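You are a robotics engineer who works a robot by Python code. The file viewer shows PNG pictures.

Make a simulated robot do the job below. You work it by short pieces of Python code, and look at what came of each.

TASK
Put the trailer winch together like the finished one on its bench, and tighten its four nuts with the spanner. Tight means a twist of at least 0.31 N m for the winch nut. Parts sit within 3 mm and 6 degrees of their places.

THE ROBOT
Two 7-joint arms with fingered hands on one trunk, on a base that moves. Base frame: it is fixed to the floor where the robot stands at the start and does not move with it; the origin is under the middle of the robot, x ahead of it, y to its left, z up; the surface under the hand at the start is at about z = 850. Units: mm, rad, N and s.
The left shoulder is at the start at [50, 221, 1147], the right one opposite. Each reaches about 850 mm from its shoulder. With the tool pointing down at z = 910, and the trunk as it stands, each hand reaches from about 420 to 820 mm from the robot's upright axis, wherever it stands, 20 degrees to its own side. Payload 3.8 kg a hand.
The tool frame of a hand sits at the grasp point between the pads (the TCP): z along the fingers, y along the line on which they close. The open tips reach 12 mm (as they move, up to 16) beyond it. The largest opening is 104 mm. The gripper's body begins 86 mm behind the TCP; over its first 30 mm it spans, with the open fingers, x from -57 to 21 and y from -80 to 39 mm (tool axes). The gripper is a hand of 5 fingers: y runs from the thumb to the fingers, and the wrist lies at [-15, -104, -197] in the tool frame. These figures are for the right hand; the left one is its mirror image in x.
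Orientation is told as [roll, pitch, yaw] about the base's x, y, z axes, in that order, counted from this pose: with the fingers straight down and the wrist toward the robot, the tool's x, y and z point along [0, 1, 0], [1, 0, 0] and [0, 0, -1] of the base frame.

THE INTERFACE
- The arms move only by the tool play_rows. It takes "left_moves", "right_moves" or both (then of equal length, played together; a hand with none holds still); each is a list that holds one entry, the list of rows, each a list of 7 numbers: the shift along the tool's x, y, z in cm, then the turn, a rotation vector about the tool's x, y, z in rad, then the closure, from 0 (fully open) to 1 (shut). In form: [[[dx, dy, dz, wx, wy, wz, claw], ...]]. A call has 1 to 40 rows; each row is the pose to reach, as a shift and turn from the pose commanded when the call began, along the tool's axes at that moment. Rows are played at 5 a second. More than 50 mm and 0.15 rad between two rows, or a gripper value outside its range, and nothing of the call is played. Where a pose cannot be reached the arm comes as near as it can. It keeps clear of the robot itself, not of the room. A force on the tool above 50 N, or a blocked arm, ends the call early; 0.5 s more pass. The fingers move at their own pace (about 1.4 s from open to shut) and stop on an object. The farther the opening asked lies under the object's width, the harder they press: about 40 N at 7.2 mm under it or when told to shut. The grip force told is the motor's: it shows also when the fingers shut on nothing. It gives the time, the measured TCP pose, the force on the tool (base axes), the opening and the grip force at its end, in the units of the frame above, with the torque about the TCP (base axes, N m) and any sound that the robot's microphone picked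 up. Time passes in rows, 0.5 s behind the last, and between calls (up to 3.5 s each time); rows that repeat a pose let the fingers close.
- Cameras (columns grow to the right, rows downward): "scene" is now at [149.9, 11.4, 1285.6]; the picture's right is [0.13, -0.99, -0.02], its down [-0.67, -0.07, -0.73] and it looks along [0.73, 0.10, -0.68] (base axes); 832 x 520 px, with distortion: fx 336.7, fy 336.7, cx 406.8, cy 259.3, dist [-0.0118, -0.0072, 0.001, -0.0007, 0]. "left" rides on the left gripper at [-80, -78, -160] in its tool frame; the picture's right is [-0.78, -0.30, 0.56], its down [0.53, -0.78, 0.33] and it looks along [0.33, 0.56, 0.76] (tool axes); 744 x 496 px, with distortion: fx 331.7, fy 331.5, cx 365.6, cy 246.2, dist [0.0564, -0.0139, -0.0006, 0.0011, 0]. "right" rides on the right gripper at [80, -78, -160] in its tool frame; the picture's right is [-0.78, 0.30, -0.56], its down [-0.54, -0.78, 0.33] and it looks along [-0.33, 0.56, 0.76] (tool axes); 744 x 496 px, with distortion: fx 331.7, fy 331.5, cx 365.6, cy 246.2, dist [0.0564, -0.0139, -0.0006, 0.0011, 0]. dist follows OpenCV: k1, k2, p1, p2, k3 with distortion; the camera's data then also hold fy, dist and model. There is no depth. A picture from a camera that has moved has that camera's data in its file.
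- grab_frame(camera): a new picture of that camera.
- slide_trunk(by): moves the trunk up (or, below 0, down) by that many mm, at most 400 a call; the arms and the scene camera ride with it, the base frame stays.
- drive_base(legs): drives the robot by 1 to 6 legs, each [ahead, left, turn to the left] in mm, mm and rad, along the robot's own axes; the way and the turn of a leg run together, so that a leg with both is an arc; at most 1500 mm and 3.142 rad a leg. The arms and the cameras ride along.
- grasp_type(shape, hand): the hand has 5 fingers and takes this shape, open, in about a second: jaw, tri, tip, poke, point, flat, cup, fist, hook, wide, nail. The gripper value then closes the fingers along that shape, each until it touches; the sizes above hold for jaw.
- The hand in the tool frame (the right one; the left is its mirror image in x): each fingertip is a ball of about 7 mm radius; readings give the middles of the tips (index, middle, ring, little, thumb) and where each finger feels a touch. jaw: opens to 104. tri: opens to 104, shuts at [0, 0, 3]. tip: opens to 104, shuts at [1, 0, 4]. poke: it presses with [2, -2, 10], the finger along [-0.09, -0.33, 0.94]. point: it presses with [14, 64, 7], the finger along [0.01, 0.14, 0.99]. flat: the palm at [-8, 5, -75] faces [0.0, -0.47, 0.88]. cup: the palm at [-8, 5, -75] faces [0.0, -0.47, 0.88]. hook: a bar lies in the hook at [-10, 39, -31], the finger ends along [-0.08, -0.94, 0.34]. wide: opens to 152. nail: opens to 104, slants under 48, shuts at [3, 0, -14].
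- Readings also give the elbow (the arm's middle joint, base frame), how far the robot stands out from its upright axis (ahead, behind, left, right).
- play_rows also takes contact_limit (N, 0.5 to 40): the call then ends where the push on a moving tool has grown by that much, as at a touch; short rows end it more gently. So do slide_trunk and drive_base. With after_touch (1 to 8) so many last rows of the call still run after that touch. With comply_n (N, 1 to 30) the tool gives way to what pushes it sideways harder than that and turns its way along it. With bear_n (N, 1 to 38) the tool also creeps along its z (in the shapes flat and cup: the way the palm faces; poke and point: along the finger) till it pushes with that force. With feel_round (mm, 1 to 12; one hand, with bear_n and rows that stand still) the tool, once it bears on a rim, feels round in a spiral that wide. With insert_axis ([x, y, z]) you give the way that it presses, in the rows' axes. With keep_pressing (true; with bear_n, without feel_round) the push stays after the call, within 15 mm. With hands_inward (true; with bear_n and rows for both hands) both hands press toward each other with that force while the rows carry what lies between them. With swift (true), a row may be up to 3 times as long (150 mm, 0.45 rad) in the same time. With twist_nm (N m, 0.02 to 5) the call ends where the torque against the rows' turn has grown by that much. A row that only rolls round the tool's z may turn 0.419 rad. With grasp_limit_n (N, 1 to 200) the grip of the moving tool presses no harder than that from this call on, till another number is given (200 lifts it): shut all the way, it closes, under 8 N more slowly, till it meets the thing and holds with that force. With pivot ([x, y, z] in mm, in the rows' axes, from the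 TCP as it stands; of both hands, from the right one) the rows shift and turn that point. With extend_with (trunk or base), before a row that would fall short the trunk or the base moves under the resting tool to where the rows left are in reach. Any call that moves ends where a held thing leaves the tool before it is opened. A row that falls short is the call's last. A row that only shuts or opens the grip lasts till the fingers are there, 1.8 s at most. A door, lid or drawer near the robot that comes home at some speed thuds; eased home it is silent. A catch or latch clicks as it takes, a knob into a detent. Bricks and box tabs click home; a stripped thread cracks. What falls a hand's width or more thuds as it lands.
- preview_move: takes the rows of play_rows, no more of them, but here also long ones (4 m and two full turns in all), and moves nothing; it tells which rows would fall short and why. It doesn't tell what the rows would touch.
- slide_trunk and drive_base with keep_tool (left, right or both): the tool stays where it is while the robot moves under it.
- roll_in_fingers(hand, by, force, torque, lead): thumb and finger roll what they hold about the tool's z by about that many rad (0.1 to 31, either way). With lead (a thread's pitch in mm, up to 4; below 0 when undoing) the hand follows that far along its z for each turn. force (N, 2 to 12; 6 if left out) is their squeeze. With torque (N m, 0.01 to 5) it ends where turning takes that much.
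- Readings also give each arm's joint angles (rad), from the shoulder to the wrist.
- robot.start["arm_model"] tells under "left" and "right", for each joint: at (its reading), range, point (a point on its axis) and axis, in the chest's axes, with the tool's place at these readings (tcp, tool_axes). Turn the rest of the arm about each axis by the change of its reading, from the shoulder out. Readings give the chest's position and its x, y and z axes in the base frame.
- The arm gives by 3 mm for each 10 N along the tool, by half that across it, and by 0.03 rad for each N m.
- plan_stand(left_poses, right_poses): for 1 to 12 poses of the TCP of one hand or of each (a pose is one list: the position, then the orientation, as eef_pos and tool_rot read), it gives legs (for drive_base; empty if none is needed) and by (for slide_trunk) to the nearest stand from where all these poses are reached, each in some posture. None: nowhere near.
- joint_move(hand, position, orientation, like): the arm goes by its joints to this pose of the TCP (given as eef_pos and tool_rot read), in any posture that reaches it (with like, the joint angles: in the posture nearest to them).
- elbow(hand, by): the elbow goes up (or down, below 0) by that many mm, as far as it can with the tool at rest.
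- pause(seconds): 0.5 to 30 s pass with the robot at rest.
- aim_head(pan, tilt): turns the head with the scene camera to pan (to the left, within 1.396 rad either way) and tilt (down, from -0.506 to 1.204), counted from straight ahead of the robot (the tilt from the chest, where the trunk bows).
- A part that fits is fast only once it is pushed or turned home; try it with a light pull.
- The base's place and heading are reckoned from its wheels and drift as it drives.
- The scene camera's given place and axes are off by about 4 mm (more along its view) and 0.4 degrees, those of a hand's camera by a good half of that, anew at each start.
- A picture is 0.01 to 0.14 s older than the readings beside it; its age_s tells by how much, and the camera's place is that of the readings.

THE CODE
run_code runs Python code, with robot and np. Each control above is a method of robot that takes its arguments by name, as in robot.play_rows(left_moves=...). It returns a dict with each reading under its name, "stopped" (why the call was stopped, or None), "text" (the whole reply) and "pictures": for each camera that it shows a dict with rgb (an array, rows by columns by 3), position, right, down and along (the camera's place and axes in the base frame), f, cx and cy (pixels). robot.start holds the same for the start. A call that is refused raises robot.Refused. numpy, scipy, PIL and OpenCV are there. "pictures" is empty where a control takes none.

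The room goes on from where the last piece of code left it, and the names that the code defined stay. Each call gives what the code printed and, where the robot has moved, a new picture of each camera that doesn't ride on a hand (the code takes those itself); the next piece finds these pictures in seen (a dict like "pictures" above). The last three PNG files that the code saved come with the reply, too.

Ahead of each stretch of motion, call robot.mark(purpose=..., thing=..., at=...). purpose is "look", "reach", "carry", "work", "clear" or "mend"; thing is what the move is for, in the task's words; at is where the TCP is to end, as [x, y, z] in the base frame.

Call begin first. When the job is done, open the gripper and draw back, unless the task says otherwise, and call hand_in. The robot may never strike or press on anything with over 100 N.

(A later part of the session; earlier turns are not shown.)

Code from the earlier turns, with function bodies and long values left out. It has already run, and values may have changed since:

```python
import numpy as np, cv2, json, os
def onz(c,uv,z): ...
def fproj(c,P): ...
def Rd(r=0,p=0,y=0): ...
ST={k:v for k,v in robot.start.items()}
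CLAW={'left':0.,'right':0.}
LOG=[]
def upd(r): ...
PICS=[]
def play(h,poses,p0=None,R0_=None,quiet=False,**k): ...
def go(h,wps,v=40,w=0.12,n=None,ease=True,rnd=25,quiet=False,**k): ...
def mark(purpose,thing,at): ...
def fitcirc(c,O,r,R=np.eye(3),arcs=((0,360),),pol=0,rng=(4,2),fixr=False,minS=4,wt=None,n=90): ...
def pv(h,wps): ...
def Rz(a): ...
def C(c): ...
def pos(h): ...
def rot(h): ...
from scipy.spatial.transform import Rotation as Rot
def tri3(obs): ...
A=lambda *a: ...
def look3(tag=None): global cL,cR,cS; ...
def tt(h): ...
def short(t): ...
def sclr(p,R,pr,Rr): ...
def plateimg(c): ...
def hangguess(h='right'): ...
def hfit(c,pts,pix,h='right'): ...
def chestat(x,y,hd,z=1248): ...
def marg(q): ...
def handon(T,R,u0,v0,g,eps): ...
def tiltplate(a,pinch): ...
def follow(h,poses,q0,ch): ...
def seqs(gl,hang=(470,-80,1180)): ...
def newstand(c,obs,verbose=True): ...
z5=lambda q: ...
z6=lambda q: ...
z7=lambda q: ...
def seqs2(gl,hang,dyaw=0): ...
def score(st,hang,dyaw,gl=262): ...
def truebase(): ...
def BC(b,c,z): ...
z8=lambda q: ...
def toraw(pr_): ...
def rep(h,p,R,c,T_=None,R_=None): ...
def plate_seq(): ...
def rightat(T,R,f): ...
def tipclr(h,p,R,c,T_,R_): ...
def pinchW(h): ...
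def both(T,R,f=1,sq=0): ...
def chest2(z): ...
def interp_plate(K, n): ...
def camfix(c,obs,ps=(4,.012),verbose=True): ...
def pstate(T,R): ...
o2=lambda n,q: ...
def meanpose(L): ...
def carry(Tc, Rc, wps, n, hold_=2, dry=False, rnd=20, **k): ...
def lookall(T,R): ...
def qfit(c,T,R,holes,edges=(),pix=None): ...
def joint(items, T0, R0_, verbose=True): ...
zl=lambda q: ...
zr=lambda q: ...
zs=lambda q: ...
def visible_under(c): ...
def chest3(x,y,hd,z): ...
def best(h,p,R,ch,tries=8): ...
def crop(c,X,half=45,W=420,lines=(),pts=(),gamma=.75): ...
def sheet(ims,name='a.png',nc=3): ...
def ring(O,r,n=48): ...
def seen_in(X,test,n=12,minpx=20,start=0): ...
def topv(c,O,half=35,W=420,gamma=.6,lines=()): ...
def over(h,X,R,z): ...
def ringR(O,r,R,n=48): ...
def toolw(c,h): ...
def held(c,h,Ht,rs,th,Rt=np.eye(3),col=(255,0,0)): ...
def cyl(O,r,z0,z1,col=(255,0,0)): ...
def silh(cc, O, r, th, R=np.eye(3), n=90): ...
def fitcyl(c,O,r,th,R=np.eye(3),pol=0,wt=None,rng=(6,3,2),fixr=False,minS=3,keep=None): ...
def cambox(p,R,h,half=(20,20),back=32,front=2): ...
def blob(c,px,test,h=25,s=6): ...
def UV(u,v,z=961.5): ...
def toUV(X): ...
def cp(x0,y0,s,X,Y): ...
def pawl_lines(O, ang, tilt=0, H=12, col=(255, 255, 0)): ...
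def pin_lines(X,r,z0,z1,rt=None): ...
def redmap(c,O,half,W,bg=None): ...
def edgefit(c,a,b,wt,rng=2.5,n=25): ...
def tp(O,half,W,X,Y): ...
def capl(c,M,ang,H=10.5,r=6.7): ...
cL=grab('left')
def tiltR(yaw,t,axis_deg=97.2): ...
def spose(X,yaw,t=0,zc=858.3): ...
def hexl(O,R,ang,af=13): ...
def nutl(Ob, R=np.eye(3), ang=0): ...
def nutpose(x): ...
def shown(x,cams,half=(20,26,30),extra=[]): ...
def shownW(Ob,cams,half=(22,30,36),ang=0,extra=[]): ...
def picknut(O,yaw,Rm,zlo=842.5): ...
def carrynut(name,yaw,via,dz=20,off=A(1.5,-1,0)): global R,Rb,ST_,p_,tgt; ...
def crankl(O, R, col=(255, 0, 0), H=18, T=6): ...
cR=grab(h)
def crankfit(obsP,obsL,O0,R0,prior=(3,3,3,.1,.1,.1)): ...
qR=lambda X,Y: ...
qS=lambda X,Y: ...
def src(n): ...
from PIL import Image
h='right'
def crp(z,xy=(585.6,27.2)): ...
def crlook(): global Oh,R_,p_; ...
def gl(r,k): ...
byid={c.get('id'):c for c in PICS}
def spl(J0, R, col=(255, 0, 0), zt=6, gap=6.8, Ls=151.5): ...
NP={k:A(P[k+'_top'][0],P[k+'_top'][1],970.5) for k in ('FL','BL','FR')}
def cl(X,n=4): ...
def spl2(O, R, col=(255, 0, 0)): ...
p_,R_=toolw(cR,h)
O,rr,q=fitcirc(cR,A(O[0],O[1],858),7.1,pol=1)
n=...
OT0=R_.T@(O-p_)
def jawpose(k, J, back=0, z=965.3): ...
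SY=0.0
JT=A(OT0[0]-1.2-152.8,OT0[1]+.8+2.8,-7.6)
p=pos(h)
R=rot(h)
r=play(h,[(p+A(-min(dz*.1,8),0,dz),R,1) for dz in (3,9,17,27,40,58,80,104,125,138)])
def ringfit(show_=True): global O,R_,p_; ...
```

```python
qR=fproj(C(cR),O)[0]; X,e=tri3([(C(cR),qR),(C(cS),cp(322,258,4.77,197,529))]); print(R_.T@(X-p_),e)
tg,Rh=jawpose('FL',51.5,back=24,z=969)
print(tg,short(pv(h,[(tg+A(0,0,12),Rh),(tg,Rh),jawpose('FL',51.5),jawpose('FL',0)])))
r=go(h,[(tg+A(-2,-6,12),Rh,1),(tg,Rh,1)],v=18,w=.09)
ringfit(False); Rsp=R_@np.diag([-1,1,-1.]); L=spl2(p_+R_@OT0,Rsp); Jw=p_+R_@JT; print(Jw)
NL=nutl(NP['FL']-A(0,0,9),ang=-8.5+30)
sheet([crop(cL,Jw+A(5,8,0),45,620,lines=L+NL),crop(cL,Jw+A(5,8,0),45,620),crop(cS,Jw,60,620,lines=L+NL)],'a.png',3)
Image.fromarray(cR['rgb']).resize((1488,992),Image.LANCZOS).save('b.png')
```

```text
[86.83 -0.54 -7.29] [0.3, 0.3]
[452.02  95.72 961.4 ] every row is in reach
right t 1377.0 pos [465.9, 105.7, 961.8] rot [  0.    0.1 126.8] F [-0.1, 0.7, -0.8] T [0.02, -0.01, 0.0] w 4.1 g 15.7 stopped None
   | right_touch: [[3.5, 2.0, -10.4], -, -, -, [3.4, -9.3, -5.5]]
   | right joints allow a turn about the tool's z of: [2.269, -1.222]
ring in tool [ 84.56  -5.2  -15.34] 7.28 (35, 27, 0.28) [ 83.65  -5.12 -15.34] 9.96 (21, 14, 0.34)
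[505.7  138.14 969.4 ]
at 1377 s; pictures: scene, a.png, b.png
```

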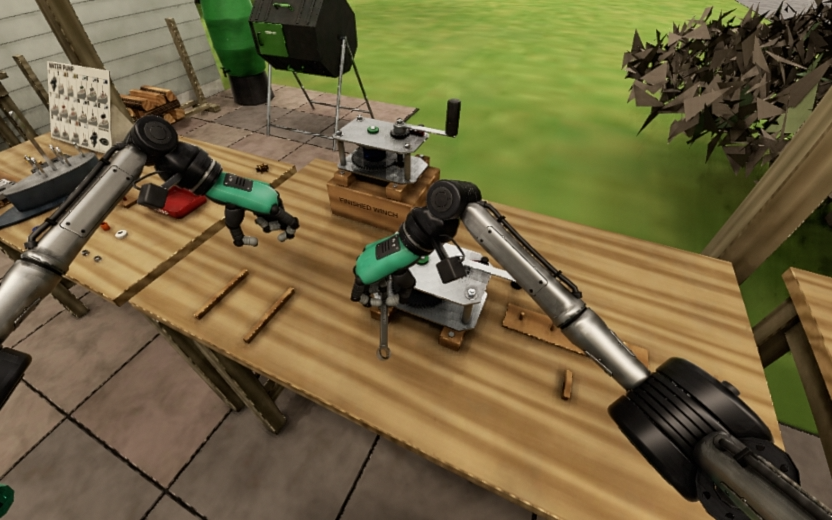

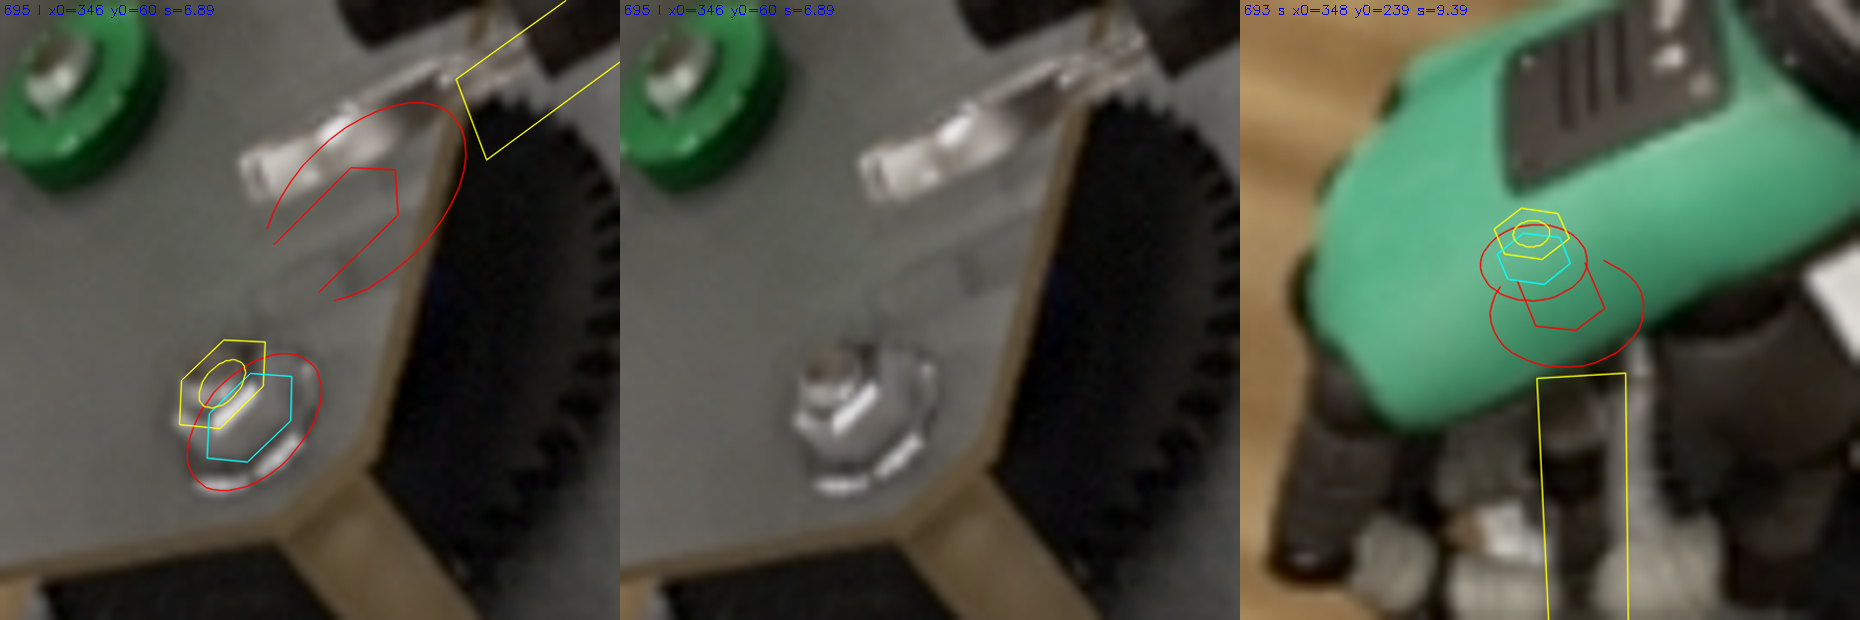

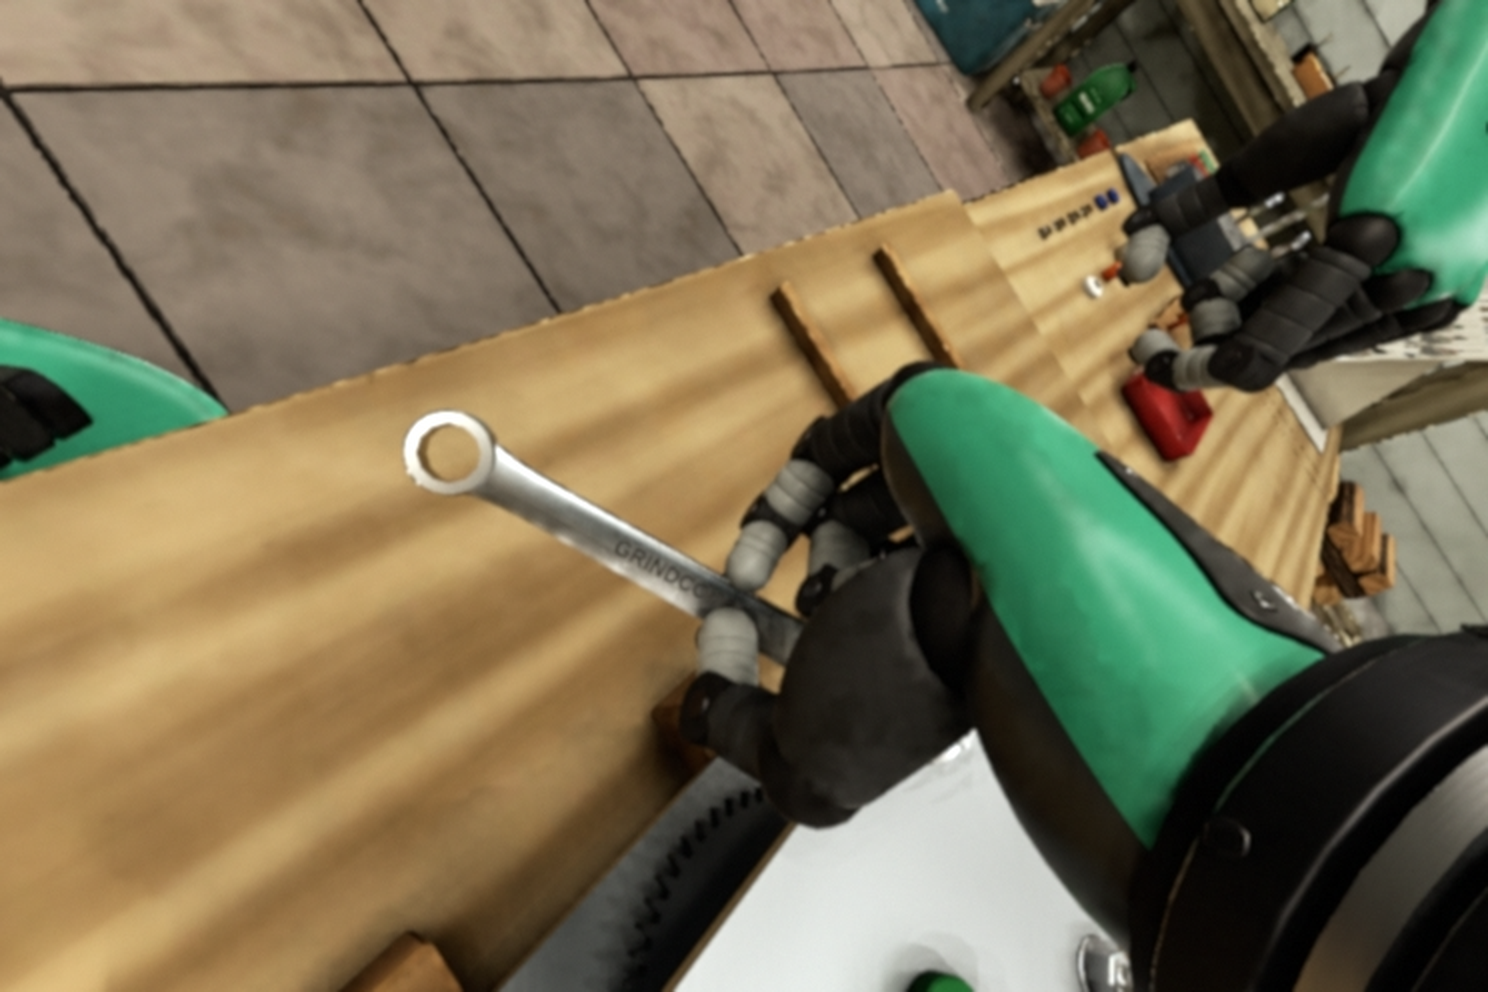

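```python
c676=byid[676]
for nm,a,b in (('B far',(446,134),(292.5,290.5)),('B near',(359,52),(246.5,339)),('A far',(460,77),(245.5,272)),('A near',(392,3),(197.5,315))):
    print(nm,tri3([(C(c676),a),(C(cS),b)]))
Image.fromarray(cL['rgb']).resize((1488,992),Image.LANCZOS).save('b.png')
sheet([topv(c676,A(460,260,862),110,700),topv(cS,A(460,260,862),110,700),topv(cL,A(460,260,862),110,700)],'a.png',3)
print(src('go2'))
```

```text
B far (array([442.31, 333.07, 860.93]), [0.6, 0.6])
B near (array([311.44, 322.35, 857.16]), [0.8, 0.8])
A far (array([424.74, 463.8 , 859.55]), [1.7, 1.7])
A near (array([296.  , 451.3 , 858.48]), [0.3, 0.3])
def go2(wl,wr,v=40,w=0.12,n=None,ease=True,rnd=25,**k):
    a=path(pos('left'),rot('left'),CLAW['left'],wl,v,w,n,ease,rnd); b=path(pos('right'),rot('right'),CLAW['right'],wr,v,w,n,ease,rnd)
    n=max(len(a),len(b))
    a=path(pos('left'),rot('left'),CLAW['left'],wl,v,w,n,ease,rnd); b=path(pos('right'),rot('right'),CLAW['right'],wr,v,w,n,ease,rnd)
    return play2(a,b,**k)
at 1377 s; pictures: b.png
```

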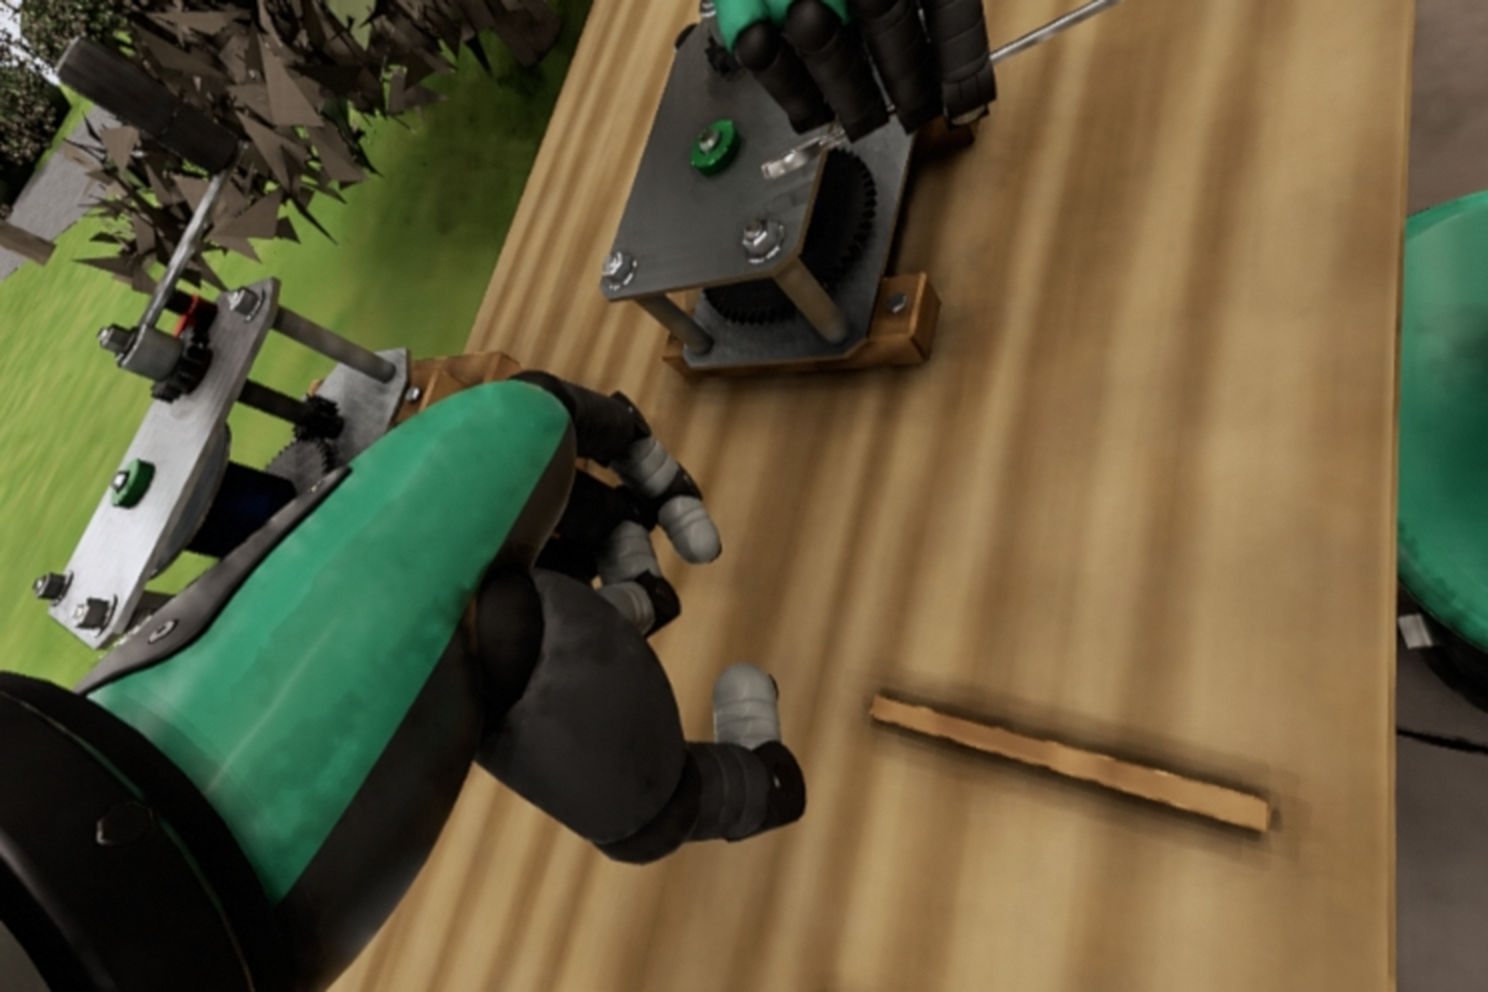

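```python
Rq=Rd(0,0,20); TS=A(411.5,283.4,854)
wr=[(A(428,110,970),Rd(0,0,112),1),(A(410,195,950),Rd(0,0,66),1),(TS+A(0,-10,40),Rd(0,0,26),1),(TS+A(0,0,22),Rq,1)]
print(short(pv(h,[(w[0],w[1]) for w in wr[:2]])))
pl=A(400,480,1050); Rlq=Rd(0,0,-50)
print(short(pv('left',[(pl,Rlq)])))
b=best('right',TS,Rq,chest3(89,-164,25.65,1279)); print(b, None if b is None else marg(b))
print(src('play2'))
```

```text
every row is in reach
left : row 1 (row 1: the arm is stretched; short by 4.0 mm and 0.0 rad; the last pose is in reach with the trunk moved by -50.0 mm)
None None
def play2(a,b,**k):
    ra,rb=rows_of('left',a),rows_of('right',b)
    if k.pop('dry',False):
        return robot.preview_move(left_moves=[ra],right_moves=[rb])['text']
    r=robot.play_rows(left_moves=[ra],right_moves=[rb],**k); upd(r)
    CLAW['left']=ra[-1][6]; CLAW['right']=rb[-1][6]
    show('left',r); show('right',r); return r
at 1377 s; pictures: scene
```

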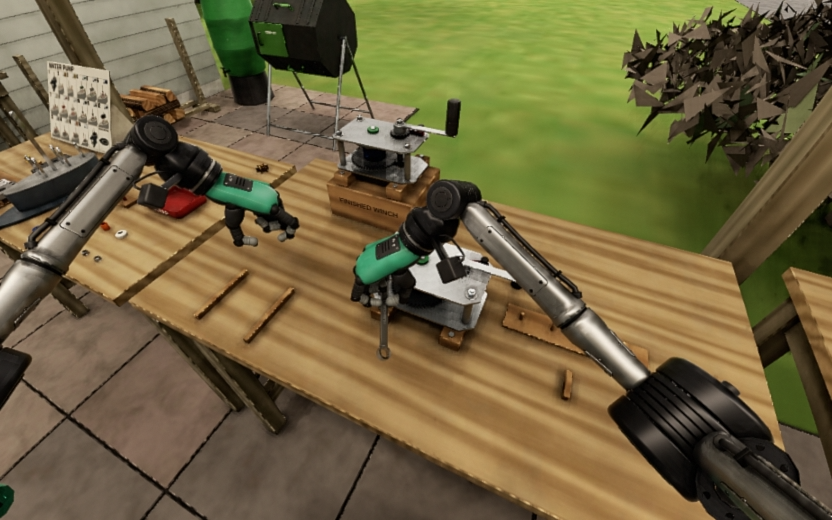

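```python
def mg(p,R,z=1279,base=(89,-164,25.65),hh='right'):
    b=best(hh,p,R,chest3(*base,z),tries=10)
    return None if b is None else (round(float(marg(b).min()),2),int(marg(b).argmin()))
for psi in (20,35,50,65):
    Rq=Rd(0,0,psi); T=A(395,329,854)-48.5*Rq[:,0]
    print('stick',psi,[mg(T,Rq,z) for z in (1279,1200)])
for k,Js in (('BL',(-59.5,-80,-100)),('FL',(51.5,20,-8.5,-40,-60)),('PO',(66,36,6,-24,-45)),('FR',(47.5,20,-12.5,-40))):
    for J in Js:
        T,Rq=jawpose(k,J,z=NP[k][2]-5.5); print(k,J,T.round(0),round(J-15.5+90),[mg(T,Rq,z) for z in (1279,1200)])
```

```text
stick 20 [None, None]
stick 35 [None, None]
stick 50 [None, (0.01, 1)]
stick 65 [None, (0.01, 1)]
BL -59.5 [597. 234. 957.] 15 [None, (0.09, 1)]
BL -80 [621. 236. 957.] -6 [None, None]
BL -100 [644. 230. 957.] -26 [None, None]
FL 51.5 [467. 114. 957.] 126 [(0.65, 1), (0.69, 2)]
FL 20 [453. 149. 957.] 94 [(0.53, 1), (0.43, 1)]
FL -8.5 [458. 182. 957.] 66 [(0.55, 1), (0.59, 1)]
FL -40 [481. 211. 957.] 34 [(0.31, 1), (0.35, 1)]
FL -60 [502. 222. 957.] 14 [(0.13, 1), (0.2, 1)]
PO 66 [544. -27. 989.] 140 [(0.74, 2), (0.76, 5)]
PO 36 [523.   1. 989.] 110 [(0.62, 5), (0.53, 6)]
PO 6 [518.  36. 989.] 80 [(0.65, 5), (0.58, 5)]
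PO -24 [532.  69. 989.] 50 [(0.58, 5), (0.63, 3)]
PO -45 [551.  85. 989.] 30 [(0.77, 1), (0.56, 2)]
FR 47.5 [492. -55. 957.] 122 [(0.7, 2), (0.58, 3)]
FR 20 [481. -24. 957.] 94 [(0.56, 3), (0.41, 3)]
FR -12.5 [488.  13. 957.] 62 [(0.52, 3), (0.37, 3)]
FR -40 [509.  38. 957.] 34 [(0.47, 2), (0.49, 3)]
at 1377 s; pictures: none, as the robot has not moved
```

```python
Xb=onz(C(cS),(568,378),862); print(Xb, onz(C(cS),(505,318),860),onz(C(cS),(648,368),860))
def cl2(X,idmin=380):
    o=[]
    for c in PICS:
        if c['cam']=='scene' or c.get('id',0)<idmin: continue
        cc=C(c); v=X-cc['position']; px=fproj(cc,X)[0]
        if v@np.array(cc['along'])>0.4*np.linalg.norm(v) and 35<px[0]<709 and 35<px[1]<461: o.append((round(np.linalg.norm(v)),c['id'],c['cam'][0],round(np.degrees(np.arccos(-v[2]/np.linalg.norm(v)))),tuple(px.round().astype(int).tolist())))
    return sorted(o)
print(cl2(Xb)[:24])
sheet([topv(cS,A(520,-170,860),150,700),crop(cS,Xb,50,700)],'a.png',2)
```

```text
[ 550.8  -212.79  862.  ] [614.57 -76.22 860.  ] [ 645.7  -330.46  860.  ]
[(160, 532, 'r', 27, (303, 303)), (164, 531, 'r', 24, (289, 305)), (172, 530, 'r', 23, (283, 308)), (193, 510, 'r', 24, (273, 285)), (193, 513, 'r', 24, (273, 286)), (193, 516, 'r', 24, (272, 286)), (193, 519, 'r', 24, (272, 286)), (193, 522, 'r', 24, (272, 286)), (193, 525, 'r', 24, (272, 286)), (193, 528, 'r', 24, (272, 286)), (249, 490, 'r', 55, (489, 301)), (268, 488, 'r', 50, (453, 309)), (292, 559, 'r', 59, (464, 184)), (293, 561, 'r', 60, (471, 178)), (295, 557, 'r', 53, (388, 146)), (296, 558, 'r', 58, (461, 188)), (297, 560, 'r', 59, (463, 182)), (338, 413, 'r', 17, (458, 94)), (350, 470, 'r', 21, (286, 374)), (351, 453, 'r', 21, (285, 374)), (351, 458, 'r', 21, (285, 374)), (351, 461, 'r', 21, (285, 373)), (351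, 464, 'r', 21, (285, 373)), (351, 466, 'r', 21, (285, 373))]
at 1377 s; pictures: a.png
```

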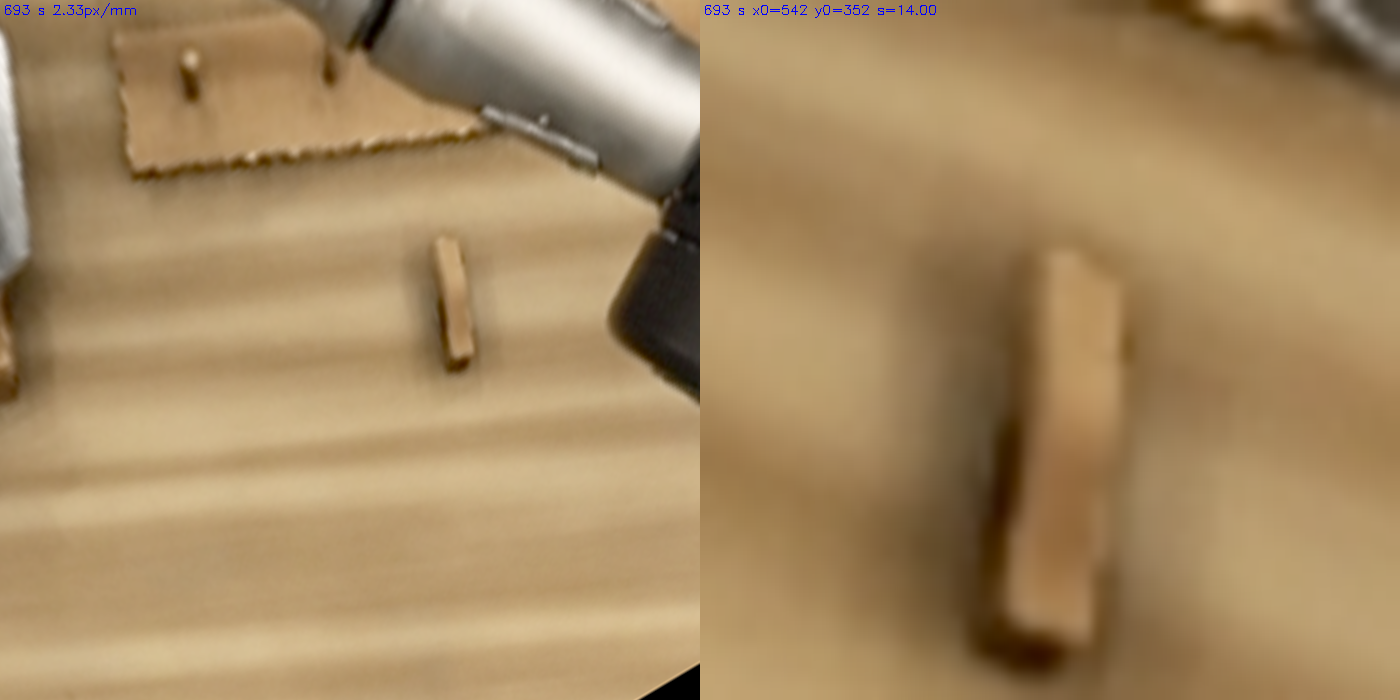

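```python
c532=byid[532]; c510=byid[510]
BLK=A(541,-215,862)
sheet([topv(c532,BLK,45,600),topv(c510,BLK,45,600),topv(cS,BLK,45,600)],'a.png',3)
for psi in (10,25,40,55,140,155,170,185):
    Rq=Rd(0,0,psi); T=A(BLK[0],BLK[1],854)+43*Rq[:,0]
    print('block',psi,T.round(0),[mg(T,Rq,z) for z in (1279,)])
for J in (0.5,-20,-40):
    T,Rq=jawpose('BL',J); print(J,T.round(0),mg(T,Rq))
```

```text
block 10 [ 534. -173.  854.] [(0.39, 3)]
block 25 [ 523. -176.  854.] [(0.35, 3)]
block 40 [ 513. -182.  854.] [(0.34, 3)]
block 55 [ 506. -190.  854.] [(0.36, 3)]
block 140 [ 513. -248.  854.] [(0.69, 2)]
block 155 [ 523. -254.  854.] [(0.69, 2)]
block 170 [ 534. -257.  854.] [(0.51, 2)]
block 185 [ 545. -258.  854.] [(0.54, 5)]
0.5 [550. 184. 958.] (0.34, 1)
-20 [560. 206. 958.] (0.41, 1)
-40 [576. 223. 958.] (0.22, 1)
at 1377 s; pictures: a.png
```

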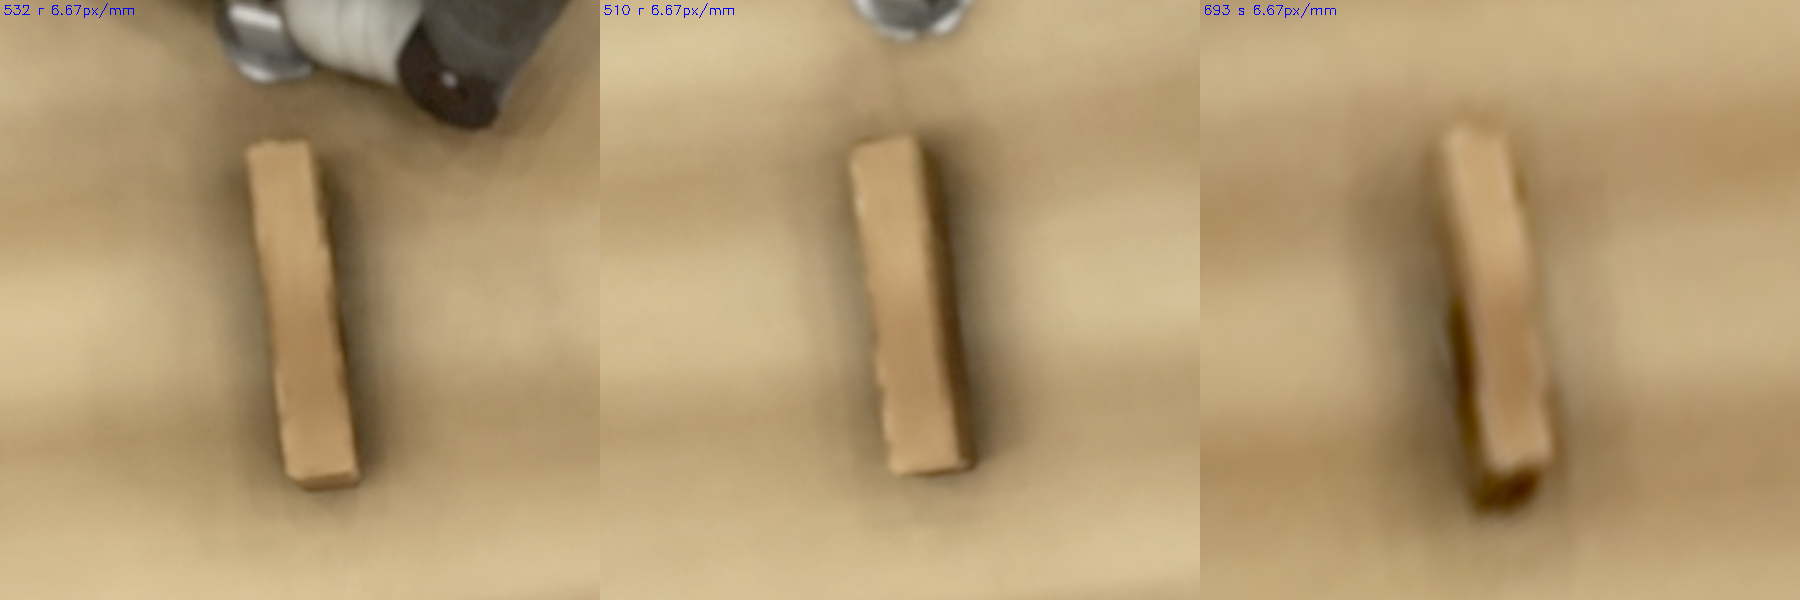

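```python
BLK=A(540,-215.5,862.5)
Rq=Rd(0,0,165); TS=A(BLK[0],BLK[1],854)+40*Rq[:,0]
wr=[(A(425,65,978),Rd(0,0,128),1),(A(432,-110,950),Rd(0,0,143),1),(TS+A(-12,12,40),Rd(0,0,162),1),(TS+A(0,0,18),Rq,1)]
t=short(pv(h,[(w[0],w[1]) for w in wr]+[(TS,Rq)])); print(t)
if 'every row' in t:
    mark('mend','spanner',TS)
    r=go(h,wr,v=28,w=.08); print(tt(h),pos(h))
    look3(); p_,R_=toolw(cR,h)
    sheet([crop(cR,p_+R_@A(40,0,-12),65,620),crop(cS,p_+R_@A(5,0,-10),100,620)],'a.png',2)
```

```text
every row is in reach
right t 1380.9 pos [550.3, -243.5, 869.3] rot [ -0.3  -0.2 165.9] F [0.3, 0.1, -1.2] T [-0.02, 0.0, -0.03] w 3.0 g 16.0 stopped None
   | right_touch: [[3.3, 3.1, -11.5], -, -, -, [0.9, -7.5, -6.4]]
   | right joints allow a turn about the tool's z of: [4.363, -1.396]
[3.3, 3.1, -11.5] None [0.9, -7.5, -6.4] [ 531.   -253.74  869.3 ]
at 1381 s; pictures: scene, a.png
```

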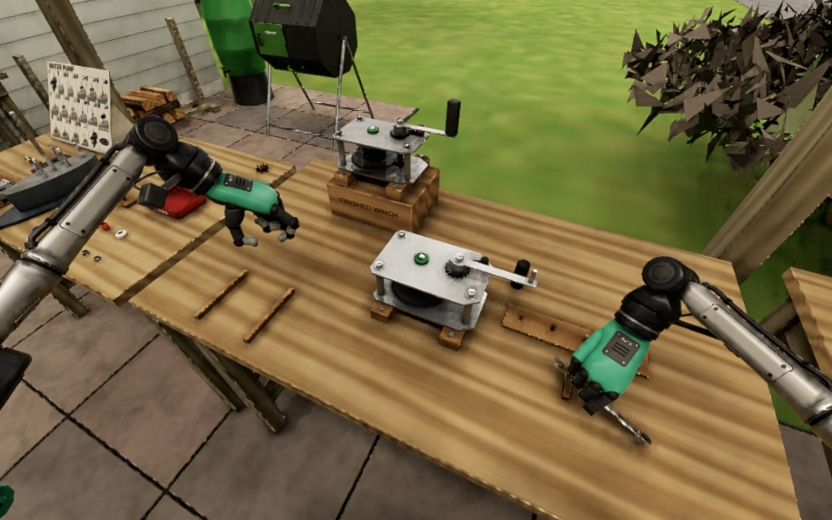

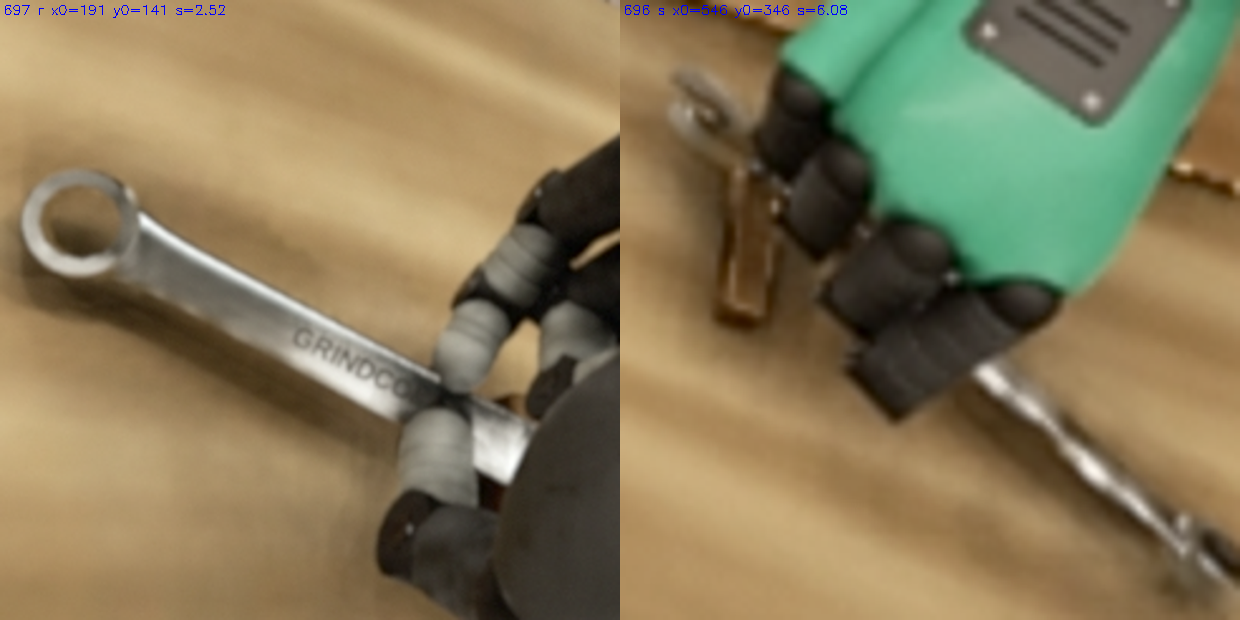

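```python
p=pos(h); R=rot(h)
r=go(h,[(A(TS[0],TS[1],852.5),Rq,1)],v=3.5,ease=False,contact_limit=3); print(tt(h),pos(h))
p=pos(h); R=rot(h)
mark('clear','spanner',p+A(0,0,34))
r=play(h,[(p,R,.93),(p,R,.87),(p,R,.8),(p,R,.74),(p+A(0,0,5),R,.72),(p+A(0,0,18),R,.7),(p+A(0,0,34),R,.7)])
look3(); p_,R_=toolw(cR,h)
sheet([crop(cR,A(525,-275,858),75,700),crop(cS,A(527,-262,858),100,700)],'a.png',2)
```

```text
right t 1382.8 pos [549.0, -244.7, 856.1] rot [  0.1   0.2 165.9] F [0.5, -0.4, -0.6] T [-0.03, -0.03, 0.0] w 3.3 g 15.9 stopped stopped in row 5 (right hand): the force on the tool changed by as much as was asked; the commanded pose now lies on the row's line, as far along as the tool got
   | right_touch: [[4.5, 5.8, -9.9], -, -, -, [0.8, -7.4, -8.4]]
   | right joints allow a turn about the tool's z of: [4.189, -1.396]
   | stopped in row 5 (right hand): the force on the tool changed by as much as was asked; the commanded pose now lies on the row's line, as far along as the tool got
[4.5, 5.8, -9.9] None [0.8, -7.4, -8.4] [ 529.69 -254.92  856.1 ]
right t 1385.5 pos [549.0, -243.2, 889.1] rot [  0.1   0.3 165.9] F [0.4, -0.4, -0.6] T [0.02, 0.02, 0.03] w 31.6 g 0.2 stopped None
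   | right joints allow a turn about the tool's z of: [4.014, -1.396]
at 1386 s; pictures: scene, a.png
```

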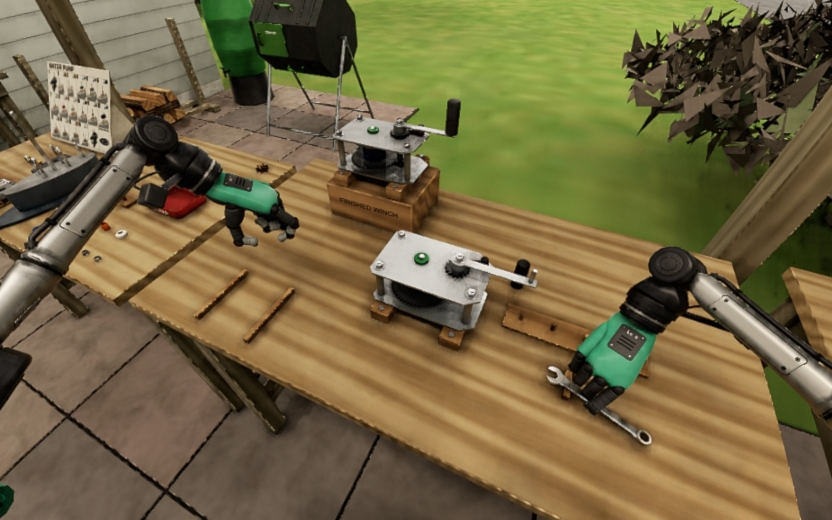

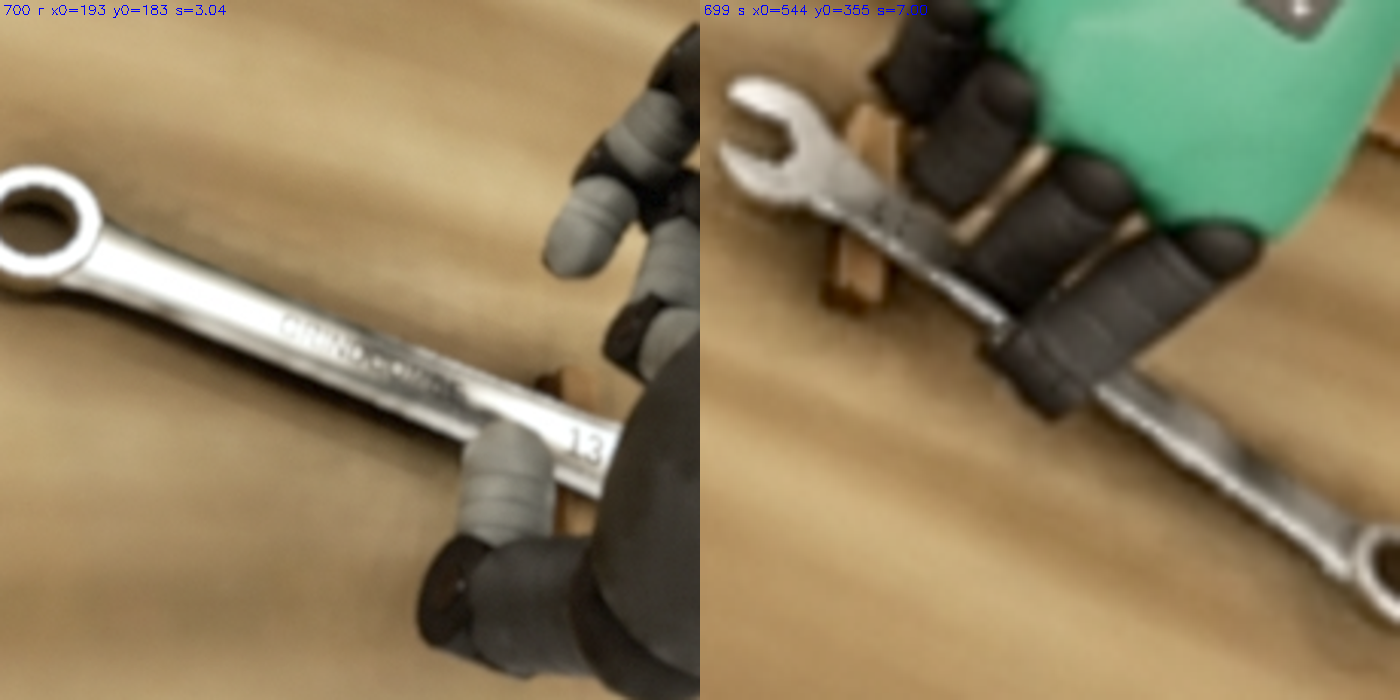

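```python
O,rr,q=fitcirc(cR,onz(C(cR),cp(193,183,3.04,36,222),858.2),7.1,pol=1); print(O,rr,q)
def Rsp_(S,pitch,roll=0): return Rz(np.radians(S))@Rot.from_euler('y',-pitch,degrees=True).as_matrix()@Rot.from_euler('x',roll,degrees=True).as_matrix()
Xj=onz(C(cS),cp(544,355,7,62,133),872); print(Xj,np.degrees(np.arctan2(*(Xj-O)[[1,0]])),np.linalg.norm(Xj-O))
S0=75.5
L=spl2(O,Rsp_(S0,5.7))
sheet([topv(cR,A(522,-280,860),70,700,lines=L),crop(cS,A(527,-262,858),105,700,lines=L)],'a.png',2)
```

```text
[ 515.81 -339.25  858.2 ] 6.983235639112696 (90, 88, 0.21)
[ 537.92 -186.61  872.  ] 81.75684318210257 154.84921162337426
at 1386 s; pictures: a.png
```

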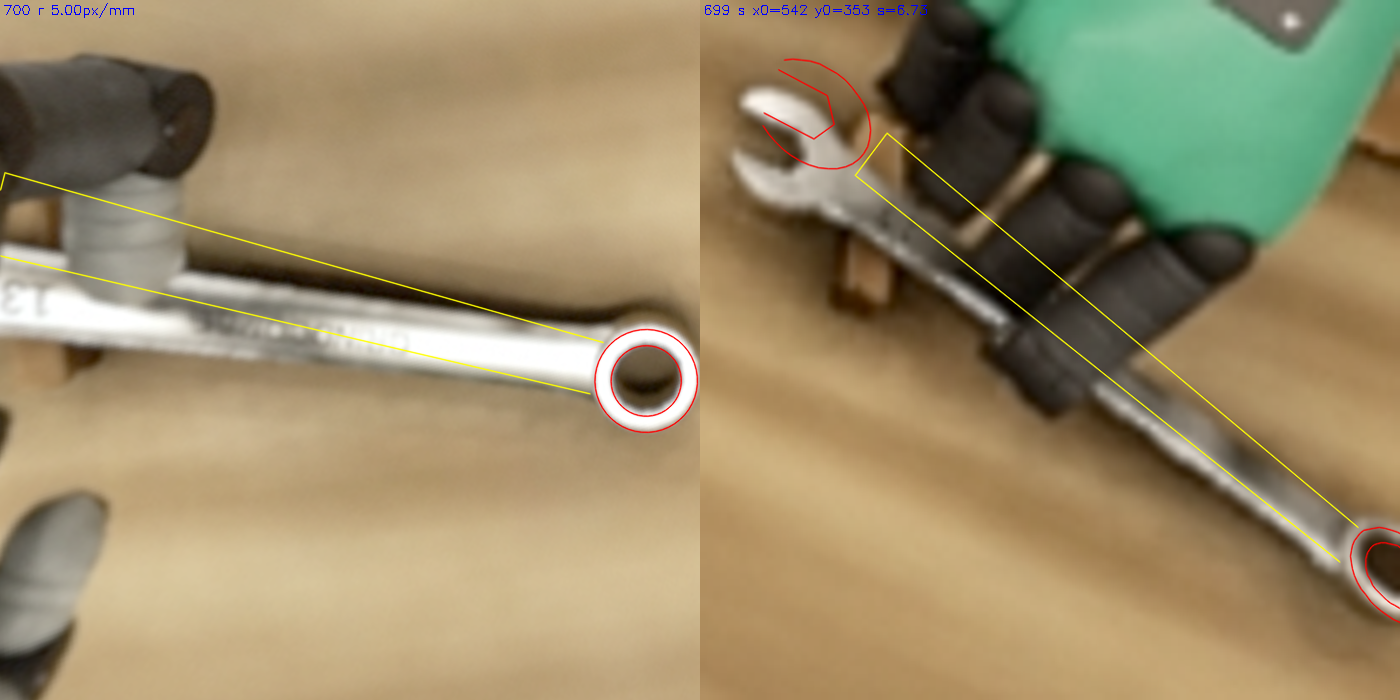

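```python
S0=81.7; Rsp=Rsp_(S0,5.3)
L=spl2(O,Rsp)
sheet([topv(cR,A(525,-280,860),70,700,lines=L),crop(cS,A(527,-262,858),105,700,lines=L)],'a.png',2)
G=O+Rsp@A(83,0,-4.5); print(G)
Rg=Rsp@np.diag([-1,1,-1.]); print(Rg.round(2), Rd(0,0,S0+90).round(2))
```

```text
[ 527.8  -257.05  861.39]
[[-0.14 -0.99  0.01]
 [-0.99  0.14  0.09]
 [-0.09  0.   -1.  ]] [[-0.14 -0.99  0.  ]
 [-0.99  0.14  0.  ]
 [ 0.    0.   -1.  ]]
at 1386 s; pictures: a.png
```

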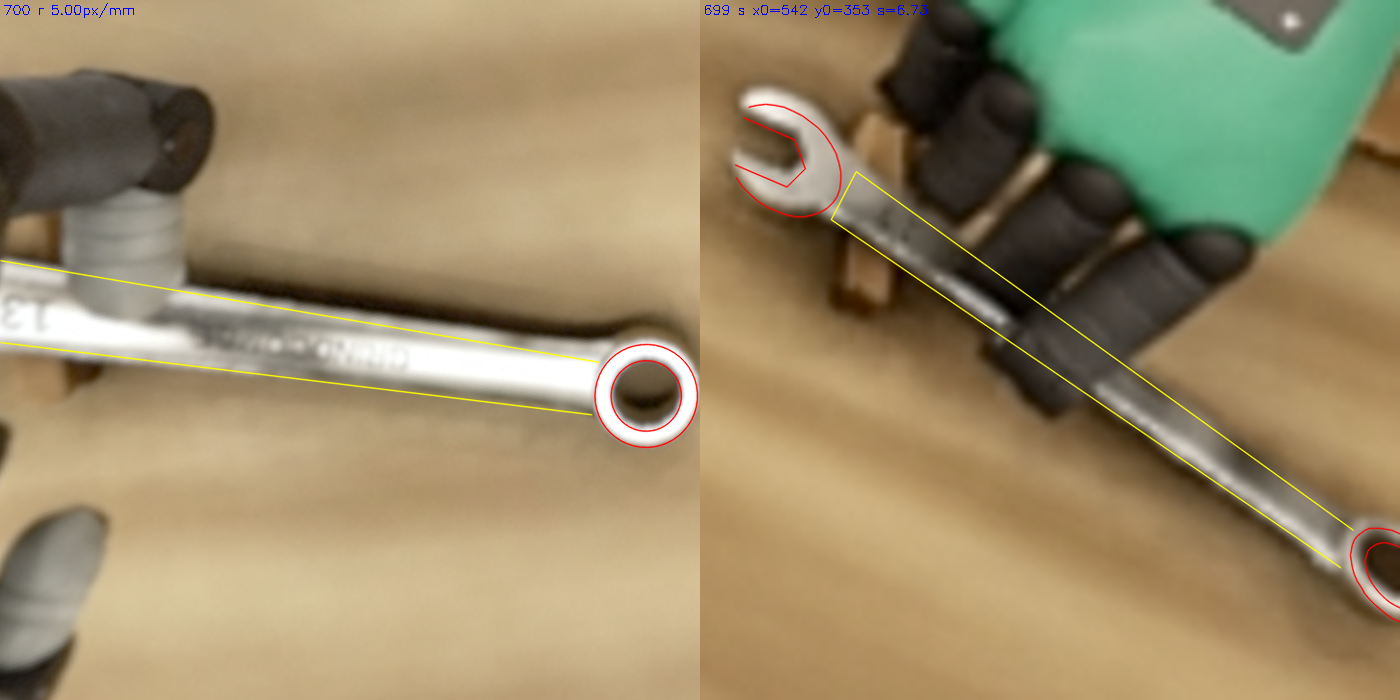

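```python
Rsp=Rsp_(S0,4.9); Rg=Rsp@np.diag([-1,1,-1.])
G[2]=861.3
tg=G-Rg@A(1,-2.6,3.1); print(tg)
mark('reach','spanner',tg)
upd(robot.grasp_type(shape='tri',hand=h)); CLAW[h]=0
p=pos(h)
rows=[(p+(tg+A(0,0,20)-p)*s,rot(h)@Rot.from_rotvec(s*Rot.from_matrix(rot(h).T@Rg).as_rotvec()).as_matrix(),c) for s,c in((.15,.2),(.4,.4),(.65,.58),(.85,.72),(1,.75))]+[(tg+A(0,0,14),Rg,.75),(tg+A(0,0,10),Rg,.75)]
r=play(h,rows); print(ST['right_fingertips'],pos(h)-tg)
look3(); p_,R_=toolw(cR,h)
O,rr,q=fitcirc(cR,O,7.1,R=Rsp,pol=1); print(O,rr,q,R_.T@(O+Rsp@A(83,0,-4.2)-p_))
sheet([topv(cR,A(525,-280,860),70,700,lines=spl2(O,Rsp)),crop(cS,A(527,-262,858),105,700)],'a.png',2)
```

```text
[ 525.33 -255.95  864.47]
right t 1388.3 pos [543.8, -245.5, 875.0] rot [ -4.8  -0.2 172.6] F [0.9, 0.1, -0.3] T [0.01, 0.01, -0.03] w 28.3 g 2.9 stopped None
   | right joints allow a turn about the tool's z of: [1.745, -1.222]
[[8.1, 20.8, 3.7], [-8.3, 20.4, 3.6], [-24.8, -7.4, -55.0], [-36.0, -8.7, -62.0], [0.1, -22.4, 3.7]] [-0.86  0.31 10.53]
[ 515.6  -338.32  858.28] 7.0681954551408746 (90, 90, 0.14) [ 1.19 -3.21 13.76]
at 1388 s; pictures: scene, a.png
```

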